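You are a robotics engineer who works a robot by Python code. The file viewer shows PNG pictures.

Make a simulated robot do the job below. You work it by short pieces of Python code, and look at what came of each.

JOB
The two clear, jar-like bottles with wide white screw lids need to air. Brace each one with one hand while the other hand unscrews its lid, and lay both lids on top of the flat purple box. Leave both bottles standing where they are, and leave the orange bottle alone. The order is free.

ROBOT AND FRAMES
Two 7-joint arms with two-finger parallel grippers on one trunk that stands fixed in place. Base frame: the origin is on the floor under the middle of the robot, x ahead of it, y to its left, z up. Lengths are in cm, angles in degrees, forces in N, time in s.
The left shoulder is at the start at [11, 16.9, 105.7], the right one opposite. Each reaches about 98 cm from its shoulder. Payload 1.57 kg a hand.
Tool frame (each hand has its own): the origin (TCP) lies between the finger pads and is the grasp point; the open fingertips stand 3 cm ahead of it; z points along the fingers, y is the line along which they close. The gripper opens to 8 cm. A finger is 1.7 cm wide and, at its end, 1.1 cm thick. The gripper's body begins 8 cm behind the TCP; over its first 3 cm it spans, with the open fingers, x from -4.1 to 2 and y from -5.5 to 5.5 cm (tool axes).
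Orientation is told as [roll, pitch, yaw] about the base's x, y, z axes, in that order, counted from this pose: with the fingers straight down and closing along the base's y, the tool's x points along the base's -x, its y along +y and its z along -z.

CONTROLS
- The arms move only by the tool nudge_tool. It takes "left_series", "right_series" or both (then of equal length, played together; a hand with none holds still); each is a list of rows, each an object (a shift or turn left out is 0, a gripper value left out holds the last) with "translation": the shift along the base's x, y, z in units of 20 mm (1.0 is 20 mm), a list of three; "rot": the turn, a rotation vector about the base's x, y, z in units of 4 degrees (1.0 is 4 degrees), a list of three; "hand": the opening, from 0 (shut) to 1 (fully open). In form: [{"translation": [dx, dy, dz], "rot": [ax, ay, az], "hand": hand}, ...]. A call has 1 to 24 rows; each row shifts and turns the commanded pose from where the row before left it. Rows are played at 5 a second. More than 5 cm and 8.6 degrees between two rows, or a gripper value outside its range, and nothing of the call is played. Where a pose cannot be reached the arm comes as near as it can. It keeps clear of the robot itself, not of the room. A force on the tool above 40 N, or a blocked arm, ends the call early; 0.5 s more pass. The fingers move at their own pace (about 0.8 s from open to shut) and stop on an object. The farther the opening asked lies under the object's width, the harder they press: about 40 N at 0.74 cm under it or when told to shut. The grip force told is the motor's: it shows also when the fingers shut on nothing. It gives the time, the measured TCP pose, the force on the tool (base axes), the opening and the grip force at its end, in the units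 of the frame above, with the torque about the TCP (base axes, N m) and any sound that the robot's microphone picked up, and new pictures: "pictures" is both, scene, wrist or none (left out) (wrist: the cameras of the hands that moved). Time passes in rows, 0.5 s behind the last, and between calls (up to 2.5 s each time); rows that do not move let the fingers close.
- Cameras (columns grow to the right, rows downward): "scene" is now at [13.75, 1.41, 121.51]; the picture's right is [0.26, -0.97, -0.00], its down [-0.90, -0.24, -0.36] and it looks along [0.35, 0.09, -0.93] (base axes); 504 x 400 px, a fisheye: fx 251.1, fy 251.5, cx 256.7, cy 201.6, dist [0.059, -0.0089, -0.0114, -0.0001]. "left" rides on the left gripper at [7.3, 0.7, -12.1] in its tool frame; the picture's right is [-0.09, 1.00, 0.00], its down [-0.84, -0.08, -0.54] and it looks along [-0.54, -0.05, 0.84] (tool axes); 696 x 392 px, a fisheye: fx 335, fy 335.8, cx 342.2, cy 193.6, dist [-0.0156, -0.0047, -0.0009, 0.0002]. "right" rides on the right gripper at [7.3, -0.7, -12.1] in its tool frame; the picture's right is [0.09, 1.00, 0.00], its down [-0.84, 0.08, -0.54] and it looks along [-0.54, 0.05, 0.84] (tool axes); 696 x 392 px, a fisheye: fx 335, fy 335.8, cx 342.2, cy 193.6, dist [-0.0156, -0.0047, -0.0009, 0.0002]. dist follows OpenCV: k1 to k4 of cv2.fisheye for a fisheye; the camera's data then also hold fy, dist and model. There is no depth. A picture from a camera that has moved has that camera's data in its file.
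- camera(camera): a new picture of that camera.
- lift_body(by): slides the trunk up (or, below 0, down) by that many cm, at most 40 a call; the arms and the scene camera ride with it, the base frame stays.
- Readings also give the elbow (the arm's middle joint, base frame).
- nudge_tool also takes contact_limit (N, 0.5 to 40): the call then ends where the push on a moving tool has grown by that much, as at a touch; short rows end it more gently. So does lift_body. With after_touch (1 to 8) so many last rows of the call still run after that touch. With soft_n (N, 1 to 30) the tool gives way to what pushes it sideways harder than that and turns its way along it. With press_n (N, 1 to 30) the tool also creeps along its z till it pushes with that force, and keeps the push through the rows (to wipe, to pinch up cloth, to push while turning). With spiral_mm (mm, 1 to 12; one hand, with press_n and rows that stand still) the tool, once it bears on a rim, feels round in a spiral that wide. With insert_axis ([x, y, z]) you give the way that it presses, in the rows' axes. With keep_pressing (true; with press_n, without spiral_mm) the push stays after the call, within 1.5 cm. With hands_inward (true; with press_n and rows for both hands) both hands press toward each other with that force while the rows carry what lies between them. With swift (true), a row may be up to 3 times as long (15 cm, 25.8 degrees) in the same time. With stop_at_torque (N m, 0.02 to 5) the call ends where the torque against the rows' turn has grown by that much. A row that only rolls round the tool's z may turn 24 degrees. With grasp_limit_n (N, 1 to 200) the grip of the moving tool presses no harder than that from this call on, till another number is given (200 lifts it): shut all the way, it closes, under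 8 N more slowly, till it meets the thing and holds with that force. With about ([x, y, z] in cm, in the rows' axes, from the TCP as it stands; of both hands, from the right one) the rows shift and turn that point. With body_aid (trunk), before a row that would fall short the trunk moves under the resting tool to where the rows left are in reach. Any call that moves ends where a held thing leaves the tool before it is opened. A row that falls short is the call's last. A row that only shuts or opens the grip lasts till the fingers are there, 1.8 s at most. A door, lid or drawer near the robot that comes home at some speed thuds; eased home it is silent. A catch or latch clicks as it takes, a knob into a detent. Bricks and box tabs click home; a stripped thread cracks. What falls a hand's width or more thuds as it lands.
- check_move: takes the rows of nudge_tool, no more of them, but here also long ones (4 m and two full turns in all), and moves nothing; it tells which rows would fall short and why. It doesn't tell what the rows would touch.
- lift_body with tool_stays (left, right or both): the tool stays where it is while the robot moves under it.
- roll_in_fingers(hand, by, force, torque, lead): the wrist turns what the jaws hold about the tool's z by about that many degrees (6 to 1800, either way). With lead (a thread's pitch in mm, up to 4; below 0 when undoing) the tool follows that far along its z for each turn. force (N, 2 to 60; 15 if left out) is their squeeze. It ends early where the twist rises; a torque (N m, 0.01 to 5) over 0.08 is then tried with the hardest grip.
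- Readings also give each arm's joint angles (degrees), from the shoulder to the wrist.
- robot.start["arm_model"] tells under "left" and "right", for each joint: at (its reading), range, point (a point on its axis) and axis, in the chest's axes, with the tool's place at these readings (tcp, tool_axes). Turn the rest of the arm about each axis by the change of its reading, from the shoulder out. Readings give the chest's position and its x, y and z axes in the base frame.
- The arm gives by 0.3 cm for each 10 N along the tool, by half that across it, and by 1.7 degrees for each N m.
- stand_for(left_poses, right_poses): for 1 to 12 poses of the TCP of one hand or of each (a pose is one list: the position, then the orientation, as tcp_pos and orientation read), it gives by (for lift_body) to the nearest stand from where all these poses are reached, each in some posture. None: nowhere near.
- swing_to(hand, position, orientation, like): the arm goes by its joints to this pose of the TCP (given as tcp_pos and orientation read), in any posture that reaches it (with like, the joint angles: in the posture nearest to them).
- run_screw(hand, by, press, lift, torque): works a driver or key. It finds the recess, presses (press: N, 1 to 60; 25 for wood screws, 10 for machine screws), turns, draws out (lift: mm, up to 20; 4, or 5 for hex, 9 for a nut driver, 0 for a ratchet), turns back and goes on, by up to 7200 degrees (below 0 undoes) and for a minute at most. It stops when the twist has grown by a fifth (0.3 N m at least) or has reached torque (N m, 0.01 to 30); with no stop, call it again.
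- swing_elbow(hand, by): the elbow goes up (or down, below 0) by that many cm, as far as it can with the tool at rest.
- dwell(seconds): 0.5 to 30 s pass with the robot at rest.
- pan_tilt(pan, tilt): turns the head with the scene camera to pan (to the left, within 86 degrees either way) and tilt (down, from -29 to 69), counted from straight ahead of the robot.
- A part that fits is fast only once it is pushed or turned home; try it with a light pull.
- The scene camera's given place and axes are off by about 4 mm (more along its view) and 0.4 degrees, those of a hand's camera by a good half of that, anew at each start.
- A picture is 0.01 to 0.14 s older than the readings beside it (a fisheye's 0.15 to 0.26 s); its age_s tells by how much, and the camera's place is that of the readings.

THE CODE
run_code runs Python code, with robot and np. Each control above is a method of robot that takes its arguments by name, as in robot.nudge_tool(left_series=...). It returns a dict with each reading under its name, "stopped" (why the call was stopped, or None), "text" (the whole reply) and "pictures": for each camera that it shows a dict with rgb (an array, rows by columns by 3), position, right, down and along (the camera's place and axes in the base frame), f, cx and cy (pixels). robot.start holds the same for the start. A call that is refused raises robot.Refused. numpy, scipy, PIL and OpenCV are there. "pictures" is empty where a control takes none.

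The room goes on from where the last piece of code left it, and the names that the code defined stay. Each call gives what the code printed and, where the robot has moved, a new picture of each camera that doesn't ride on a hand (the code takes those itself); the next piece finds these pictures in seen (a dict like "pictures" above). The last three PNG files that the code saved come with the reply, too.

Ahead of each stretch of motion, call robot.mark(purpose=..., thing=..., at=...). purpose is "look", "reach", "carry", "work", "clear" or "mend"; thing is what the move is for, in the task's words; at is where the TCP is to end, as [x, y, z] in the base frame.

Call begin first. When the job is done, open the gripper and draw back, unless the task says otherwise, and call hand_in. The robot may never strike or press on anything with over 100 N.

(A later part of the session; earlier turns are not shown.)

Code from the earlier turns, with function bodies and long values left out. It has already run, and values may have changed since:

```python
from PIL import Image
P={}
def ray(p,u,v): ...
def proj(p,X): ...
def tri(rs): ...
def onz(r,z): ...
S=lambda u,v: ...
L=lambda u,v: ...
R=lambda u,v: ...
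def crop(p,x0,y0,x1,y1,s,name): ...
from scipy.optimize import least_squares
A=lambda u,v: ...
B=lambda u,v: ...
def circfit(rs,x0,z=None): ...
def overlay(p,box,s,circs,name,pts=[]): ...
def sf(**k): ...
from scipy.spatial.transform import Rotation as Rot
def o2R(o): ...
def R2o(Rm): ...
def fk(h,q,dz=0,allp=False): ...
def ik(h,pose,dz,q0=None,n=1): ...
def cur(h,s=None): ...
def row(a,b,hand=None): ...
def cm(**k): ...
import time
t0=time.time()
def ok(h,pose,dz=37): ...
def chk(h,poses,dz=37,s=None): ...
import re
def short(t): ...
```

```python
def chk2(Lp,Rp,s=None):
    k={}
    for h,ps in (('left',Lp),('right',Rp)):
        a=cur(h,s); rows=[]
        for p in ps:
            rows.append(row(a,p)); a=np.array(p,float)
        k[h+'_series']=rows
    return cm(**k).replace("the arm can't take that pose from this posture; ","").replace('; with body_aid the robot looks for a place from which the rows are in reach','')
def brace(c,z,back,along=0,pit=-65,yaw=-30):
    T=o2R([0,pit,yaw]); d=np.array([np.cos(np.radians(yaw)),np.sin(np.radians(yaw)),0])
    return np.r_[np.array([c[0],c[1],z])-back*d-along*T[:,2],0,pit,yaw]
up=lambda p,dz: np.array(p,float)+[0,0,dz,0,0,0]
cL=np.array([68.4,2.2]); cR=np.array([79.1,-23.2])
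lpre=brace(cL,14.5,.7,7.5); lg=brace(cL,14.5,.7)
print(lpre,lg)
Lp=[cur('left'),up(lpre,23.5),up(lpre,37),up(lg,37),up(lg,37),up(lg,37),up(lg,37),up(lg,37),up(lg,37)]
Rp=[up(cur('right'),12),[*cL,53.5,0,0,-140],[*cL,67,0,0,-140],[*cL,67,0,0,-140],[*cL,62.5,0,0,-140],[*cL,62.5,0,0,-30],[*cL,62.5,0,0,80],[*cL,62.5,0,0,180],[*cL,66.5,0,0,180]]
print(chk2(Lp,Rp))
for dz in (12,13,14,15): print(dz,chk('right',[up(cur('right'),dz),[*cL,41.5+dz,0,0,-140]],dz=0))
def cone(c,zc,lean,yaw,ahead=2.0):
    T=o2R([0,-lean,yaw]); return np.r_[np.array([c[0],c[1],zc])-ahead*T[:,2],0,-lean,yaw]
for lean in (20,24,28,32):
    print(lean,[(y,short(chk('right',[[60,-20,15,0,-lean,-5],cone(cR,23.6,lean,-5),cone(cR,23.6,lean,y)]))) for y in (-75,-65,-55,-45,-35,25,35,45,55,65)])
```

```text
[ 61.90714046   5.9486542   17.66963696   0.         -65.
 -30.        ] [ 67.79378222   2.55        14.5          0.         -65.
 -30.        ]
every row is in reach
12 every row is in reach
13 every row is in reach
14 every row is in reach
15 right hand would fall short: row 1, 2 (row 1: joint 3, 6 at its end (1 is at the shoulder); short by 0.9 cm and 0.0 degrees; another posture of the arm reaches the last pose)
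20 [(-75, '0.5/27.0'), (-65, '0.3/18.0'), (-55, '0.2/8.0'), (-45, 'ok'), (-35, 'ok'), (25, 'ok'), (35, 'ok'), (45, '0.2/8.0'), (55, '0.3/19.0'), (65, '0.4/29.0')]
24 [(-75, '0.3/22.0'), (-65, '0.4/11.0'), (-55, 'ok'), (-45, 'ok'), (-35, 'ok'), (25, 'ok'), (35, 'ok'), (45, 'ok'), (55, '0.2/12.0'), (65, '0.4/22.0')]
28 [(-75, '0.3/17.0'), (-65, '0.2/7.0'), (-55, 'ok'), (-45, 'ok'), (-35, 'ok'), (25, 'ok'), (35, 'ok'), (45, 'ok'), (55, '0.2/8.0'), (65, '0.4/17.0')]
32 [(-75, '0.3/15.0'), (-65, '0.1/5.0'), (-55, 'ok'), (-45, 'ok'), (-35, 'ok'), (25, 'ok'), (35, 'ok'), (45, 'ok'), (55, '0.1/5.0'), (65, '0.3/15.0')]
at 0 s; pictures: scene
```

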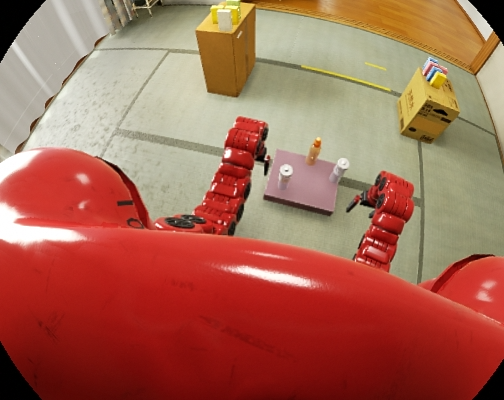

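```python
for z,back,pit in [(18.3,1.3,-65),(17.5,1.8,-65),(17.5,1.8,-62),(17,2,-65),(18,1.8,-68),(18.5,1.8,-70),(18.5,1.5,-65),(18,1.5,-65)]:
    lgR=brace(cR,z,back,0,pit); lpR=brace(cR,z,back,6,pit)
    Lp=[[62,-3,55,0,pit,-30],up(lpR,37)]+[up(lgR,37)]*7
    Rp=[[60,-25,60,0,-24,-5],up(cone(cR,27,24,-50),37)]+[up(cone(cR,23.6,24,y),37) for y in (-50,-30,-10,15,40)]+[up(cone(cR,26,24,40),37),up(cone(cR,28,24,40),37)]
    print(z,back,pit,chk2(Lp,Rp))
```

```text
18.3 1.3 -65 every row is in reach
17.5 1.8 -65 every row is in reach
17.5 1.8 -62 every row is in reach
17 2 -65 every row is in reach
18 1.8 -68 every row is in reach
18.5 1.8 -70 every row is in reach
18.5 1.5 -65 every row is in reach
18 1.5 -65 every row is in reach
at 0 s; pictures: scene
```

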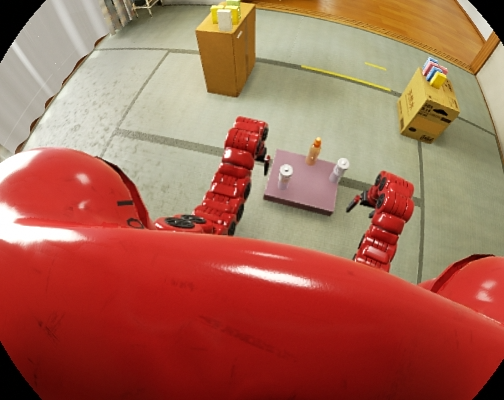

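```python
from scipy.spatial.transform import Slerp
def show(r,hs=('left','right')):
    print('t',r['time_s'],'stopped',r['stopped'],'trunk',r.get('trunk travel left (down, up)'))
    for h in hs:
        print(h,r[h+'_tcp_pos'],r[h+'_orientation'],'F',r[h+'_force'],'T',r[h+'_ft_torque'],'open',r[h+'_opening'],'grip',r[h+'_grasp_force'],'q',r[h+'_joint angles'])
    known=set(robot.start.keys())
    for k in r:
        if k not in known: print(k,':',r[k])
def ease(n):
    t=np.arange(n+1)/n; a=min(.25,2.5/n)
    v=np.minimum(1,np.minimum((t[:-1]+.5/n)/a,(1-t[:-1]-.5/n)/a))
    return np.r_[0,np.cumsum(v)/v.sum()]
def line(a,b,n,dyaw=None):
    a=np.array(a,float);b=np.array(b,float).copy()
    if dyaw is not None: b[5]=a[5]+dyaw
    return [a+(b-a)*s for s in ease(n)]
def rows(ps,hand=None):
    return [row(ps[i],ps[i+1],hand) for i in range(len(ps)-1)]
robot.mark(purpose='reach',thing='near clear bottle and its white lid',at=[68.4,2.2,30.5])
st=robot.lift_body(by=-13,tool_stays='right'); show(st)
lt=lpre.copy(); lt[2]=st['left_tcp_pos'][2]
LS=rows(line(cur('left'),lt,20)); RS=rows(line(cur('right'),[*cL,41.3,0,0,-140],20))
c=cm(left_series=LS,right_series=RS); print(c)
if c.startswith('every'):
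    st=robot.nudge_tool(left_series=LS,right_series=RS); show(st)
def snap(*cs):
    out={}
    for c in cs:
        out[c]=robot.camera(camera=c)['pictures'][c]
        if c!='scene': Image.fromarray(out[c]['rgb']).resize((1392,784),Image.LANCZOS).save(c+'.png')
    return out
P1=snap('left','right')
```

```text
t 2.6 stopped None trunk [-24.1, 64.9]
left [56.62, 13.85, 28.77] [0.0, 0.1, 0.1] F [0.1, 0.4, 0.2] T [-0.02, 0.0, 0.02] open 8.0 grip 0.0 q [-1.1, 9.1, -2.9, 21.4, -5.6, -37.6, 1.6]
right [50.14, -27.89, 41.53] [0.0, 0.2, 0.0] F [-0.7, 0.1, 0.2] T [0.02, -0.01, 0.01] open 8.03 grip 0.1 q [-0.8, 7.9, 34.2, 26.7, 76.6, -39.7, 18.9]
every row is in reach
t 8.1 stopped None trunk [-23.8, 65.2]
left [61.87, 5.92, 28.72] [-0.1, -65.2, -29.9] F [-0.5, 0.5, -0.1] T [0.04, -0.01, 0.02] open 8.0 grip 0.1 q [-7.8, 0.7, 6.2, 19.7, 65.4, -9.4, -60.3]
right [68.53, 2.33, 41.49] [-0.1, -0.4, -140.1] F [-0.7, -0.2, 0.3] T [-0.03, 0.0, 0.0] open 8.03 grip 0.1 q [-19.1, 27.0, 0.4, 2.2, 0.1, -29.9, 158.3]
left joints allow a turn about the tool's z of : [120.0, -340.0]
right joints allow a turn about the tool's z of : [10.0, -330.0]
at 8 s; pictures: scene, left.png, right.png
```

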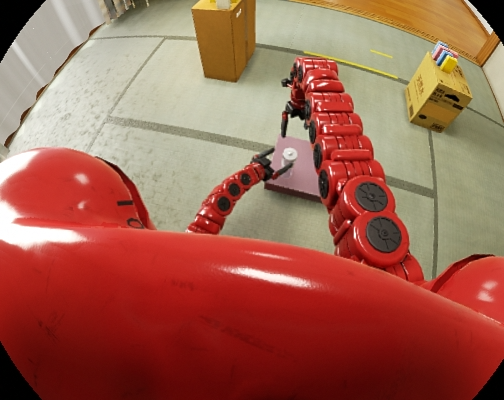

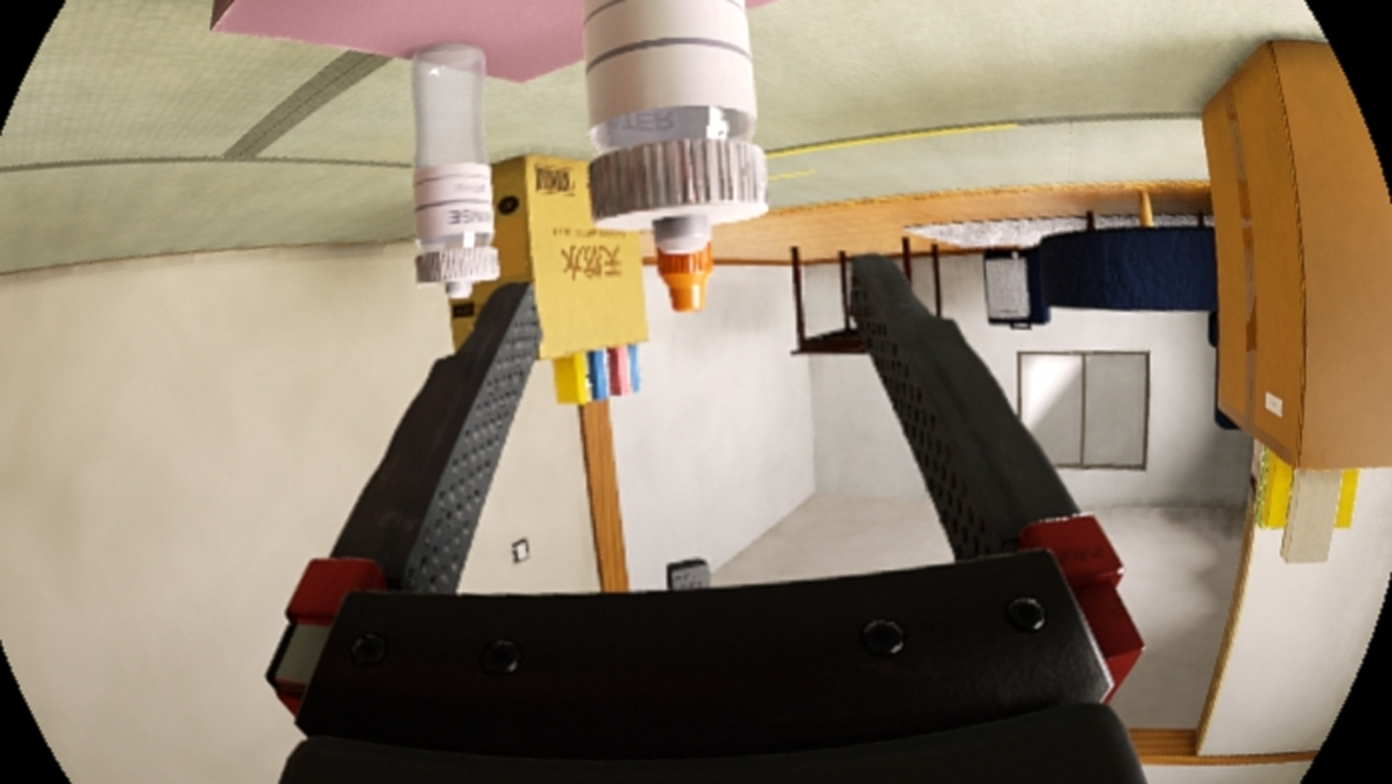

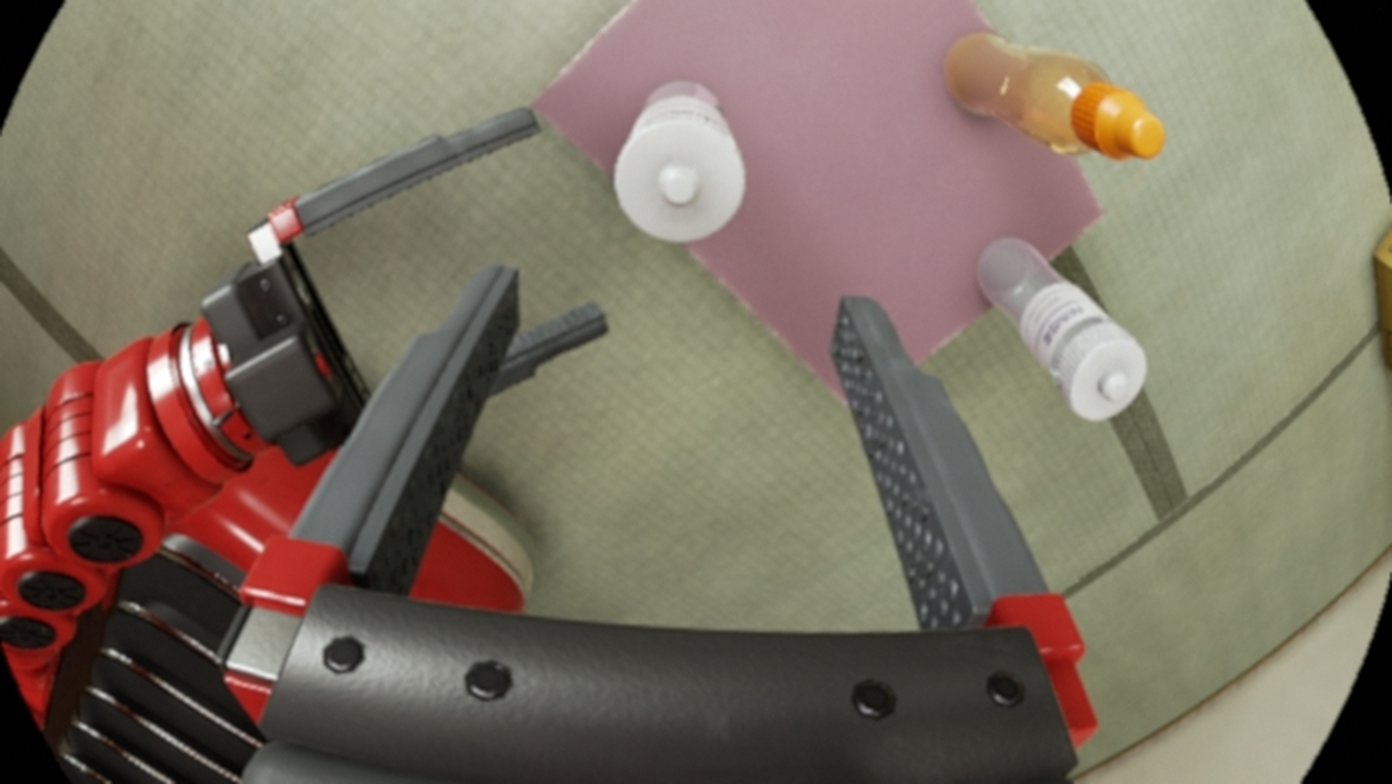

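```python
def H(p): return lambda u,v: ray(p,(u+.5)/2-.5,(v+.5)/2-.5)
L1=H(P1['left']);R1=H(P1['right'])
print('L top',tri([L1(680,210),R1(680,180)]),'knob',tri([L1(682,248),R1(678,188)]))
print('R top',tri([L1(458,281),R1(1106,378)]),'knob',tri([L1(459,296),R1(1116,390)]))
print('O top',tri([L1(688,311),R1(1148,137)]))
cs=[]
for c in [(79.1,-23.2),(68.4,2.2)]:
    cs+=[(*c,24.5,2.85),(*c,22.4,2.85),(*c,7.3,2.6),(*c,21.2,2.8),(*c,16.5,2.8)]
overlay(P1['left'],(190,0,400,165),6,cs,'a.png')
overlay(P1['right'],(290,10,590,220),4,cs,'b.png')
```

```text
L top (array([67.84,  2.25, 24.51]), [0.23, 0.23]) knob (array([67.76,  2.27, 25.73]), [0.21, 0.21])
R top (array([ 78.72, -22.64,  24.76]), [0.26, 0.26]) knob (array([ 78.79, -22.84,  25.81]), [0.31, 0.31])
O top (array([86.05, -9.09, 28.23]), [0.18, 0.18])
at 8 s; pictures: a.png, b.png
```

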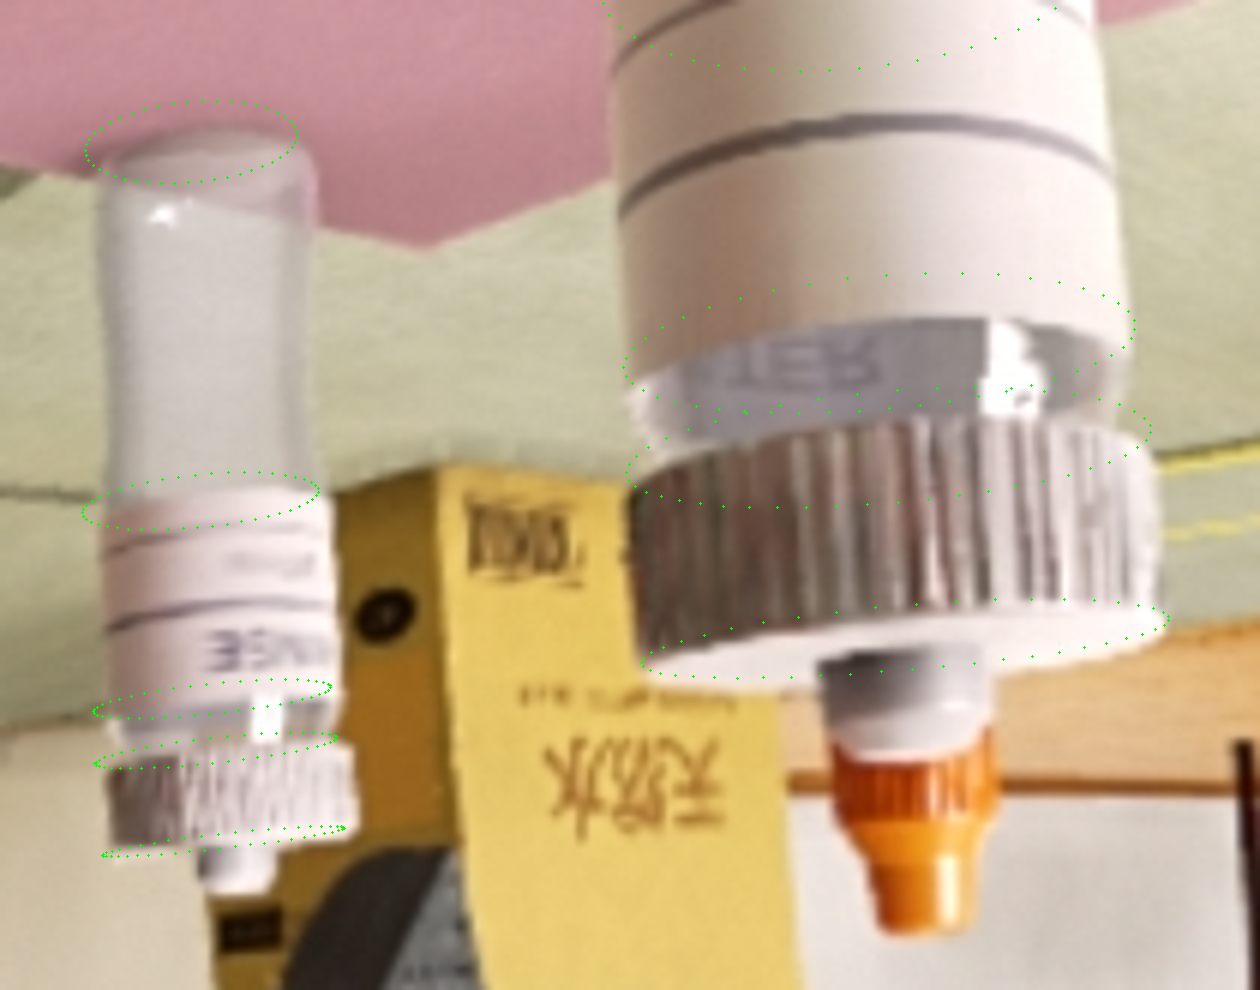

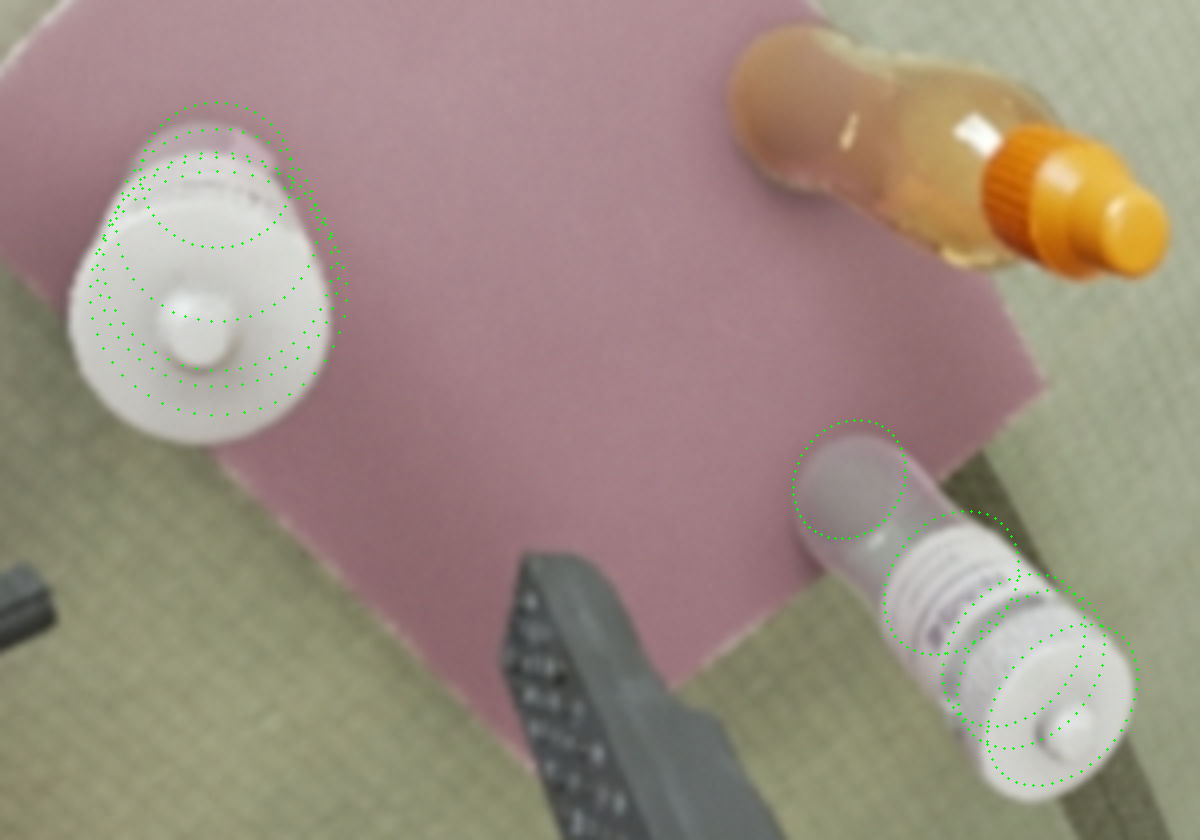

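```python
robot.mark(purpose='reach',thing='near clear bottle and its white lid',at=[68.4,2.3,30.0])
st=robot.lift_body(by=-11.5); show(st)
st=robot.lift_body(by=st['trunk travel left (down, up)'][0]+0.1,tool_stays='both'); show(st)
P2=snap('left','right')
```

```text
t 10.1 stopped None trunk [-12.3, 76.7]
left [61.89, 5.8, 17.24] [-0.1, -65.2, -29.9] F [-0.6, -0.4, 0.2] T [-0.02, -0.02, -0.01] open 8.0 grip 0.0 q [-7.9, 0.7, 6.2, 19.6, 65.6, -9.4, -60.4]
right [68.48, 2.33, 30.1] [-0.1, -0.4, -140.1] F [-0.7, -0.3, -0.1] T [0.01, 0.0, 0.0] open 8.03 grip 0.1 q [-18.9, 27.1, 0.3, 2.0, 0.0, -29.8, 158.4]
t 11.0 stopped None trunk [-10.9, 78.1]
left [61.86, 5.84, 17.29] [0.1, -65.1, -30.0] F [0.3, 0.0, -0.4] T [0.0, 0.02, 0.02] open 8.0 grip 0.0 q [-7.3, 0.4, 6.4, 20.9, 60.0, -10.1, -53.7]
right [68.45, 2.32, 30.06] [-0.1, -0.4, -140.1] F [0.3, 0.1, 0.1] T [-0.03, 0.01, 0.0] open 8.03 grip 0.1 q [-19.5, 26.1, 0.6, 4.5, 0.2, -32.1, 158.3]
left hand out of reach, approached as far as the arm can : row 1
at 11 s; pictures: scene, left.png, right.png
```

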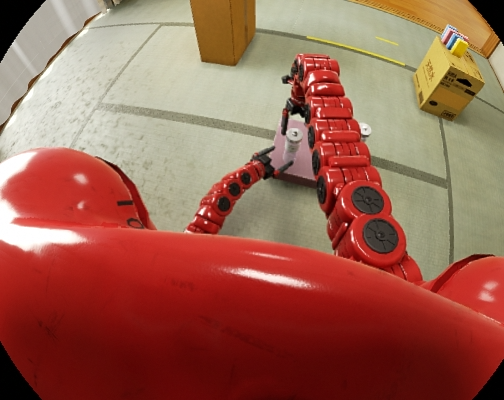

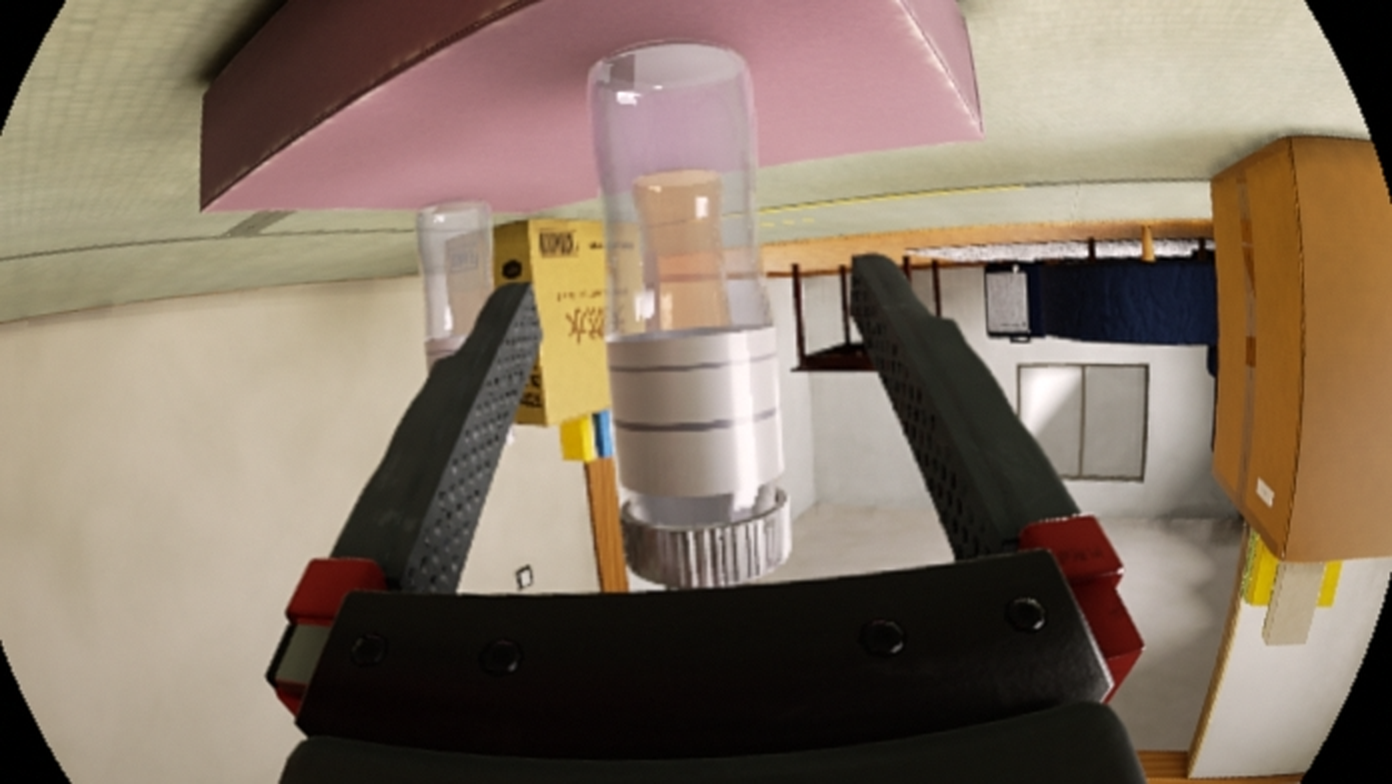

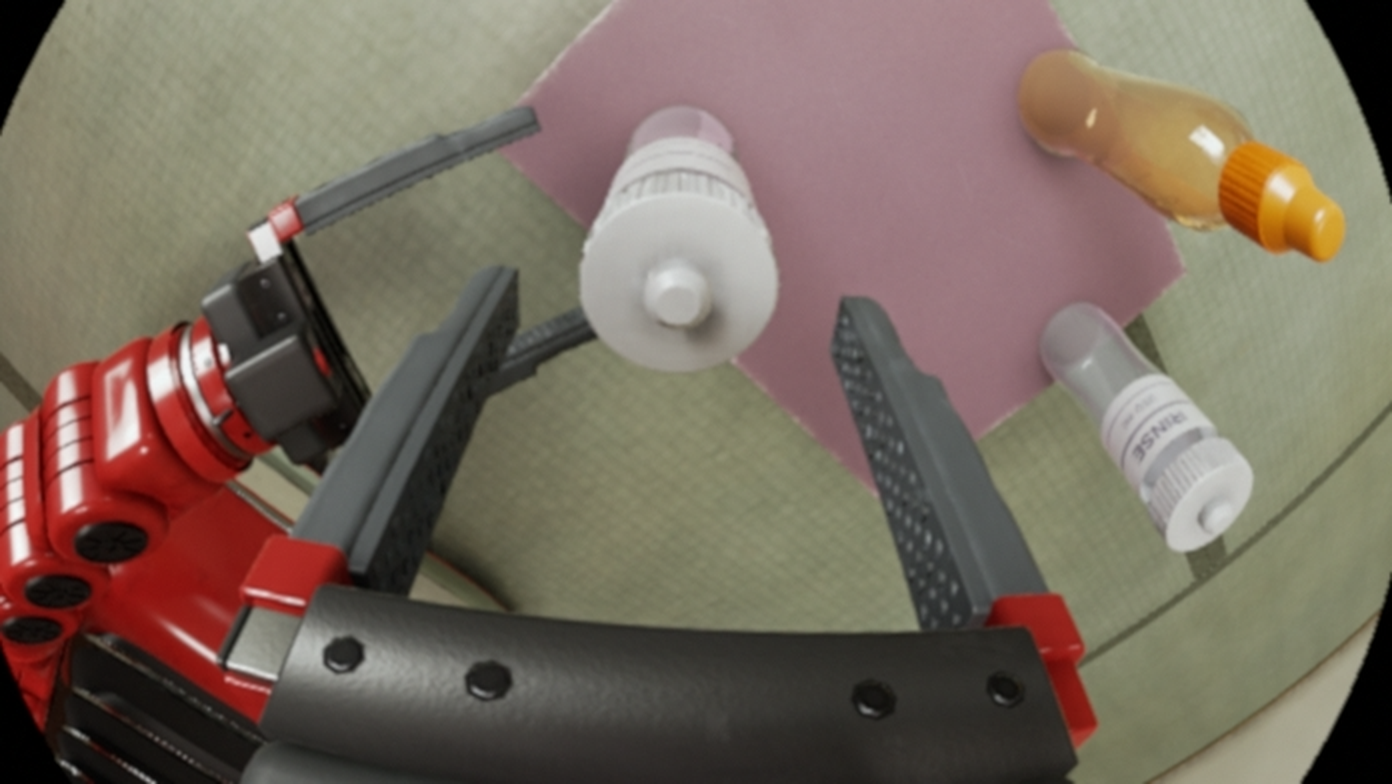

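```python
print(chk('left',[up(cur('left'),d) for d in (2,4,6,8,10.8)],dz=0))
lg=brace([68,2.3],14.5,.7)
print(chk('left',[up(lg,d) for d in (0,2,4,6,8,10.8)],dz=0))
print(chk('right',[[68,2.3,25.6,0,0,-140]],dz=0))
crop(P2['right'],280,80,400,200,9,'a.png')
crop(P2['right'],220,115,460,200,6,'b.png')
crop(P2['left'],230,115,470,200,6,'c.png')
```

```text
every row is in reach
every row is in reach
every row is in reach
at 11 s; pictures: scene, a.png, b.png, c.png
```

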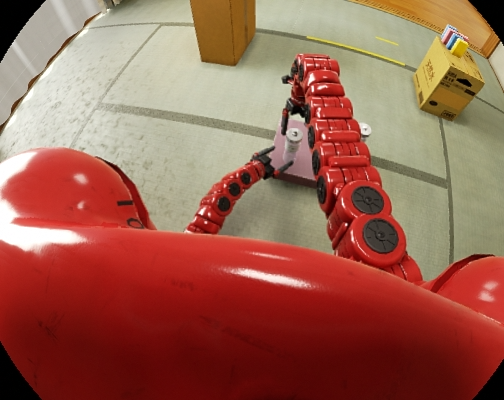

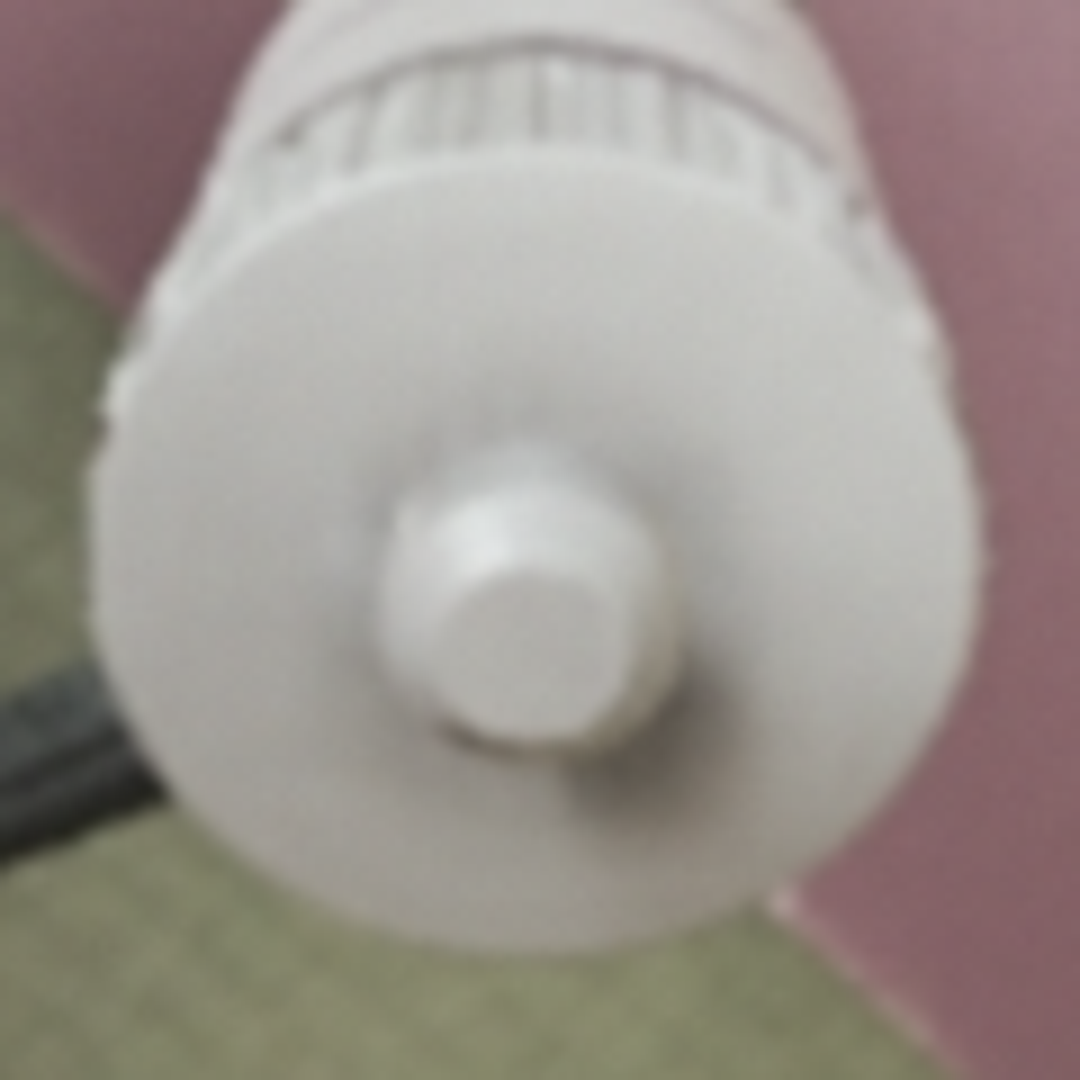

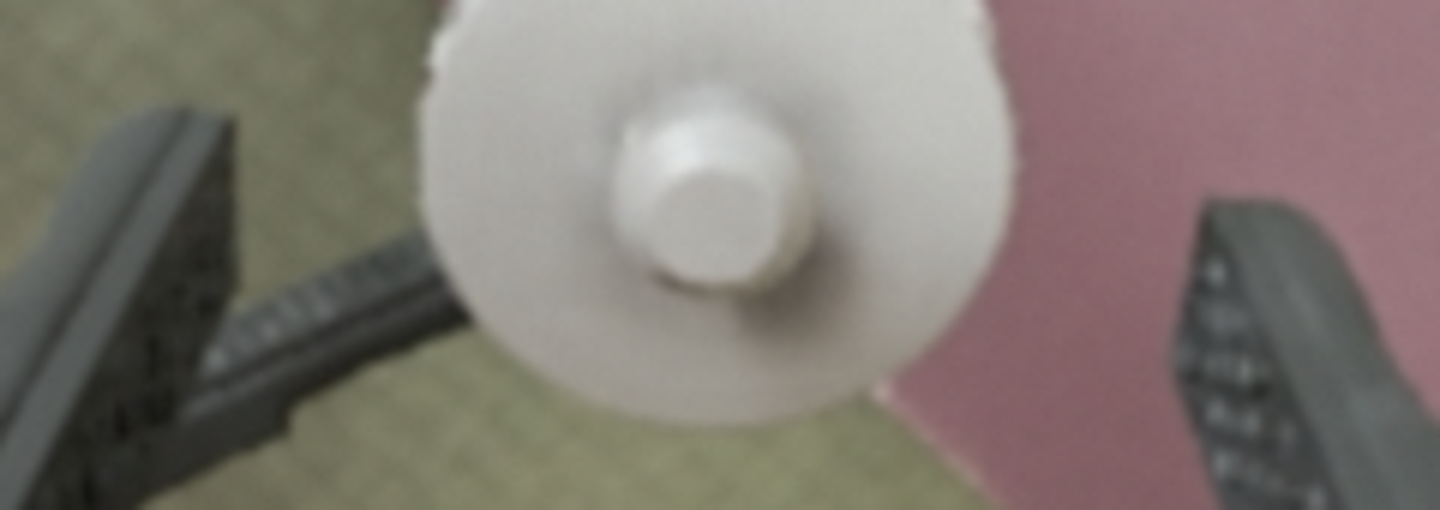

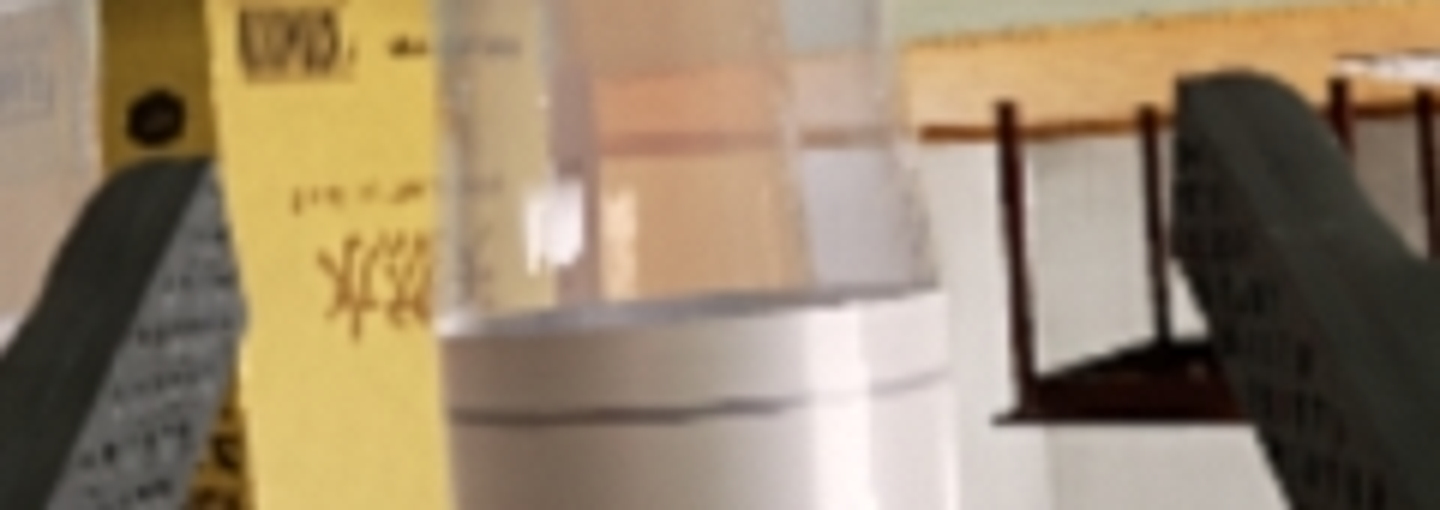

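```python
h2=lambda u,v:((u+.5)/2-.5,(v+.5)/2-.5)
cr=lambda x0,y0,s:(lambda u,v:(x0+(u+.5)/s-.5,y0+(v+.5)/s-.5))
ca=cr(280,80,9); cb=cr(220,115,6); cc=cr(230,115,6); c1a=cr(190,0,6); c1b=cr(290,10,4); c0a=cr(90,185,8); c0b=cr(320,165,5)
obs=[('NL',P,'left',h2(646,180)),('NL',P,'right',h2(1099,318)),
('NR',P,'left',h2(239,246)),('NR',P,'right',h2(699,262)),('NR',P1,'left',h2(211,31)),('NR',P2,'left',h2(200,211)),
('FL',P,'left',h2(677,483)),('FL',P2,'left',h2(982,137)),
('FR',P,'left',h2(337,494)),('FR',P,'right',h2(668,533)),('FR',P1,'left',c1a(425,248)),('FR',P1,'right',c1b(1046,385)),('FR',P2,'right',h2(1187,269)),
('L',P,'right',c0b(1128,430)),('L',P1,'left',c1a(902,645)),('L',P1,'right',c1b(200,320)),('L',P2,'right',ca(535,556)),
('Lk',P1,'left',c1a(907,755)),('Lk',P2,'right',ca(530,655)),
('R',P,'left',c0a(233,679)),('R',P,'right',c0b(182,692)),('R',P1,'left',c1a(236,842)),('R',P1,'right',c1b(1056,719)),('R',P2,'right',h2(1210,506)),
('O',P1,'left',c1a(922,935)),('O',P1,'right',c1b(1136,233)),('O',P2,'right',h2(1328,234))]
st2=st
tobs=[('right',(1,-1),cb(232,118)),('right',(-1,-1),cb(240,285)),('right',(1,1),cb(1205,203)),('right',(-1,1),cb(1172,368)),
('left',(1,-1),cc(213,160)),('left',(-1,-1),cc(247,325)),('left',(1,1),cc(1177,78)),('left',(-1,1),cc(1173,250))]
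def fix(p,e):
    M=np.array([p['right'],p['down'],p['along']]).T; q=dict(p)
    q['position']=p['position']+M@e[:3]; M2=M@Rot.from_rotvec(e[3:6],degrees=True).as_matrix()
    q['right'],q['down'],q['along']=M2.T; return q
def BA():
    names=sorted({o[0] for o in obs})
    X0=[tri([ray(o[1][o[2]],*o[3]) for o in obs if o[0]==n])[0] for n in names]
    def f(x):
        E={'left':x[:6],'right':x[6:12]}; w=x[12]; X=x[13:].reshape(-1,3); r=[]
        for n,PP,c,uv in obs: r+=list((proj(fix(PP[c],E[c]),X[names.index(n)])[0]-uv)/0.8)
        for c,(sx,sy),uv in tobs:
            a=cur(c,st2); Y=a[:3]+o2R(a[3:])@[sx*w,sy*4.0,3.0]
            r+=list((proj(fix(P2[c],E[c]),Y)[0]-uv)/1.0)
        return np.r_[r,x[:12]/.25]
    s=least_squares(f,np.r_[np.zeros(12),.8,np.ravel(X0)])
    print('E',s.x[:13].round(2),'rms',np.std(s.fun).round(2))
    W=dict(zip(names,s.x[13:].reshape(-1,3).round(2))); print(W)
    print(s.fun[:-12].reshape(-1,2).round(1).tolist())
    return {'left':s.x[:6],'right':s.x[6:12]},W
E,W=BA()
pr=fix(P2['right'],E['right'])
rim=[ray(pr,*ca(*p)) for p in [(88,560),(125,720),(230,865),(380,937),(530,955),(680,930),(830,850),(940,710),(984,550),(540,148),(330,195),(760,205)]]
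print(circfit(rim,[68,2,24,2.8],W['L'][2]))
```

```text
E [-0.26  0.17  0.12  0.13 -0.14 -0.23  0.35 -0.27  0.22 -0.13 -0.03  0.14
  0.79] rms 0.68
{'FL': array([88.93,  9.54,  7.81]), 'FR': array([ 88.81, -25.61,   7.8 ]), 'L': array([68.09,  2.  , 24.66]), 'Lk': array([68.03,  1.96, 25.85]), 'NL': array([61.51, 10.11,  7.82]), 'NR': array([ 61.29, -25.37,   7.97]), 'O': array([86.06, -9.3 , 28.15]), 'R': array([ 78.81, -23.04,  24.7 ])}
[[-0.1, 1.0], [0.4, -1.1], [-0.0, 0.9], [0.4, 1.5], [-1.3, -0.3], [-0.6, -0.6], [-0.9, 0.0], [0.6, -0.1], [0.6, 0.6], [0.1, -0.4], [0.0, -0.2], [0.5, 0.1], [-0.3, 0.5], [-1.0, 0.2], [0.9, -0.4], [-0.6, -0.6], [0.2, 1.2], [0.5, -0.3], [0.1, 0.5], [0.9, -0.3], [-0.3, 0.4], [-0.6, 0.1], [-0.4, -0.5], [0.4, 0.4], [0.9, -1.1], [-0.9, 0.2], [1.0, 0.5], [0.8, -0.4], [0.2, 0.1], [-0.1, -1.3], [-0.6, -1.5], [0.3, -0.1], [0.4, -0.3], [-1.1, 0.9], [-1.1, 0.5]]
(array([68.  ,  1.97, 96.19,  2.82]), np.float64(0.034))
at 11 s; pictures: none, as the robot has not moved
```

```python
cL=np.array([68.03,1.98]); cR=np.array([78.8,-23.05])
lg=brace(cL,14.2,.7)
robot.mark(purpose='reach',thing='near clear bottle',at=lg[:3].tolist())
st=robot.nudge_tool(left_series=rows(line(cur('left'),lg,6))); show(st)
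st=robot.lift_body(by=st['trunk travel left (down, up)'][0]+0.1,tool_stays='both'); show(st)
P3=snap('left','right')
```

```text
t 12.6 stopped None trunk [-10.9, 78.1]
left [67.42, 2.44, 14.26] [0.0, -65.3, -30.0] F [-0.3, -1.0, 0.5] T [0.04, 0.01, -0.01] open 8.0 grip 0.0 q [-7.9, 5.6, 2.3, 13.9, 73.6, -8.0, -78.2]
right [68.45, 2.32, 30.06] [-0.1, -0.4, -140.0] F [-0.2, 0.1, -0.7] T [0.01, -0.01, 0.0] open 8.03 grip 0.1 q [-19.5, 26.1, 0.6, 4.4, 0.2, -32.1, 158.3]
left joints allow a turn about the tool's z of : [90.0, -280.0]
t 13.8 stopped None trunk [-7.5, 81.5]
left [67.4, 2.41, 14.28] [0.1, -65.1, -30.0] F [-0.4, 0.6, -0.2] T [-0.01, -0.01, 0.03] open 8.0 grip 0.0 q [-12.9, 4.4, 5.6, 17.0, 59.1, -8.7, -54.3]
right [68.28, 2.27, 29.99] [-0.1, -0.3, -139.9] F [-0.4, 0.2, -0.1] T [0.0, 0.02, 0.0] open 8.03 grip 0.1 q [-19.2, 25.6, 0.5, 7.3, 0.2, -35.4, 158.4]
left hand out of reach, approached as far as the arm can : row 1
at 14 s; pictures: scene, left.png, right.png
```

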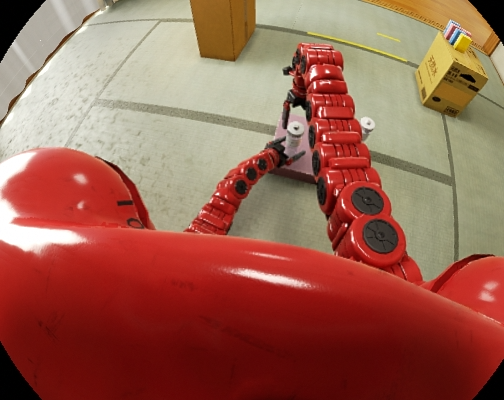

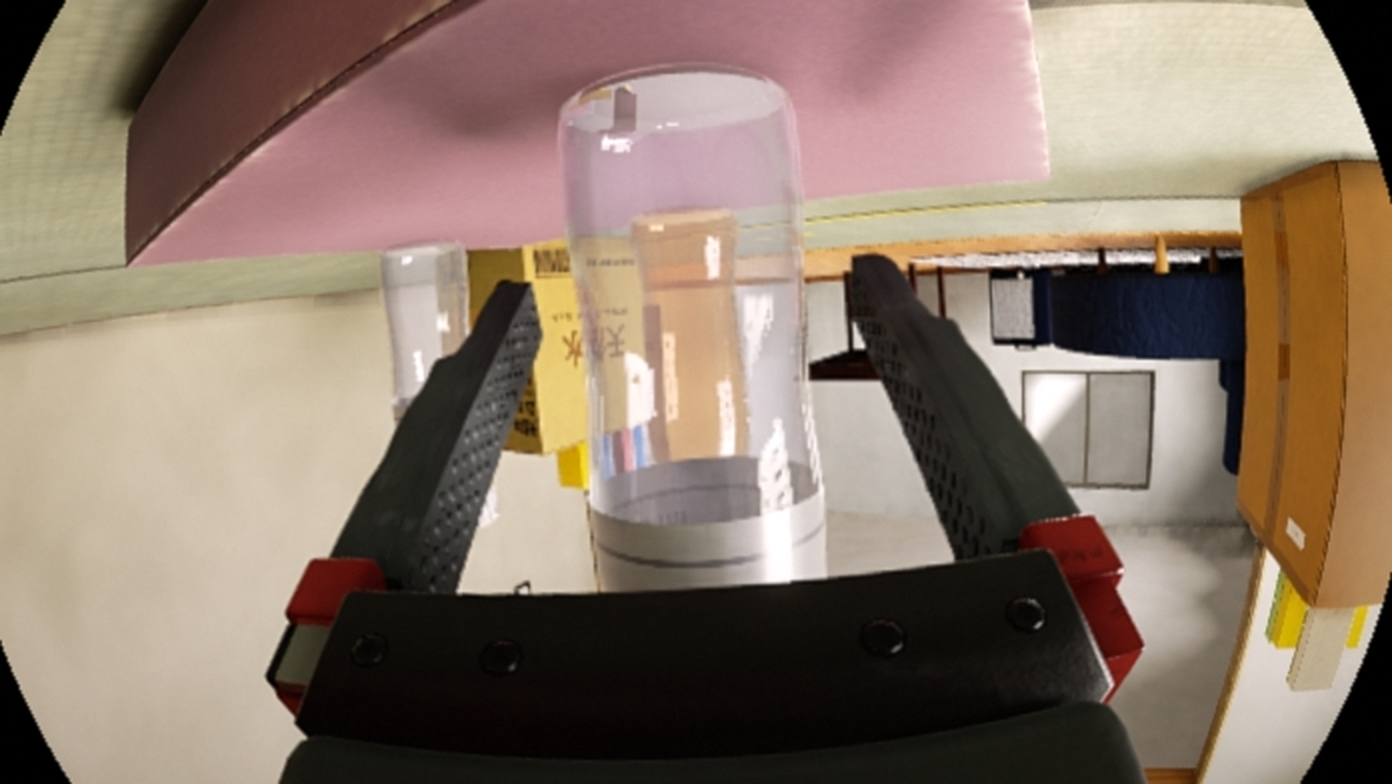

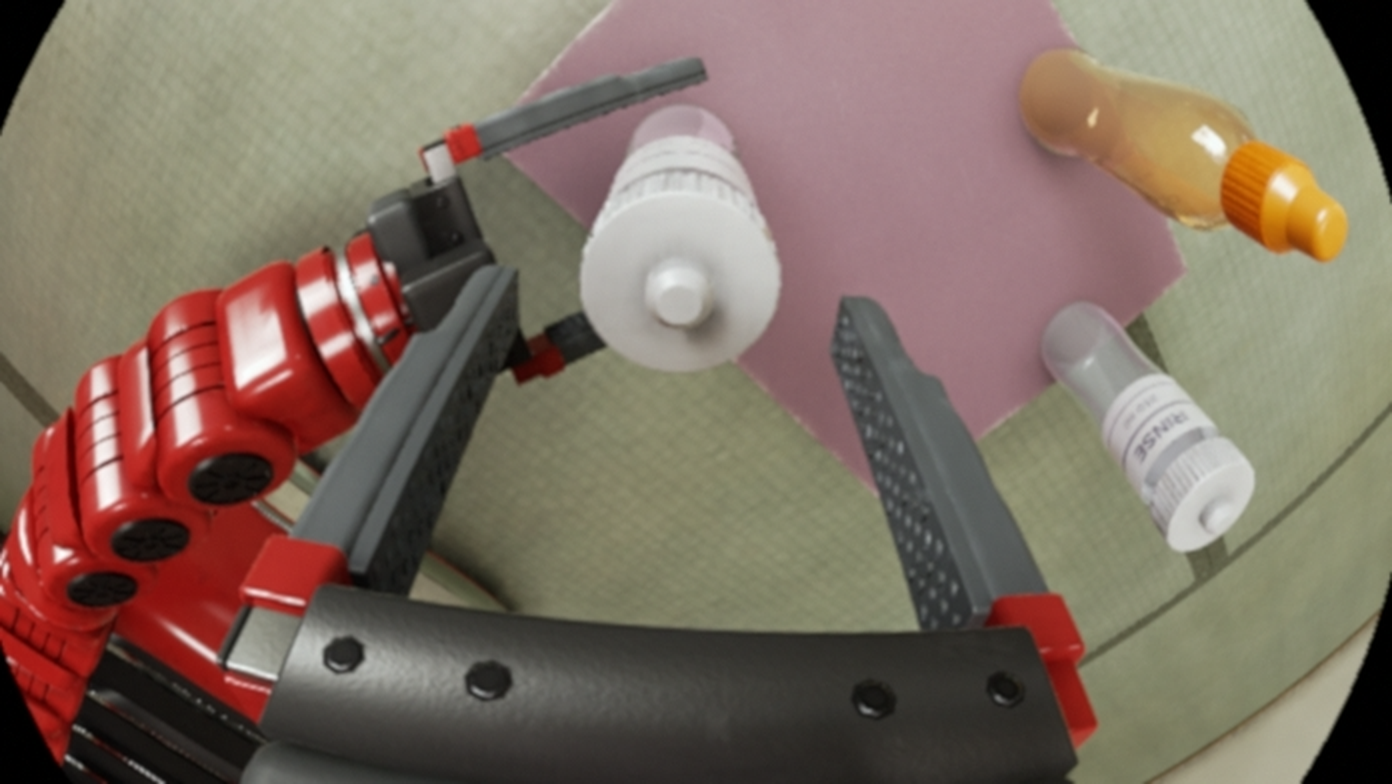

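```python
rg=np.r_[cL,25.7,0,0,-140]
robot.mark(purpose='reach',thing='near clear bottle and its white lid',at=rg[:3].tolist())
a=cur('right'); a[:2]=[68.36,2.29]
st=robot.nudge_tool(left_series=[{'hand':0.0}]*6,right_series=rows(line(a,rg,6),0.86)); show(st)
P4=snap('left','right')
crop(P4['right'],250,100,430,240,7,'a.png')
```

```text
t 15.3 stopped None trunk [-7.5, 81.5]
left [67.45, 2.46, 14.23] [-0.3, -64.9, -29.7] F [-0.6, 0.2, 0.0] T [0.0, 0.01, 0.04] open 5.19 grip 39.7 q [-12.8, 4.5, 5.6, 17.0, 59.3, -8.8, -54.4]
right [68.0, 2.09, 25.76] [0.0, -0.2, -140.0] F [-0.1, -1.0, -0.7] T [0.03, -0.01, 0.0] open 6.93 grip 0.1 q [-19.3, 24.5, 0.6, 6.5, 0.3, -33.2, 158.2]
left joints allow a turn about the tool's z of : [120.0, -60.0]
right joints allow a turn about the tool's z of : [10.0, -330.0]
at 15 s; pictures: scene, left.png, right.png, a.png
```

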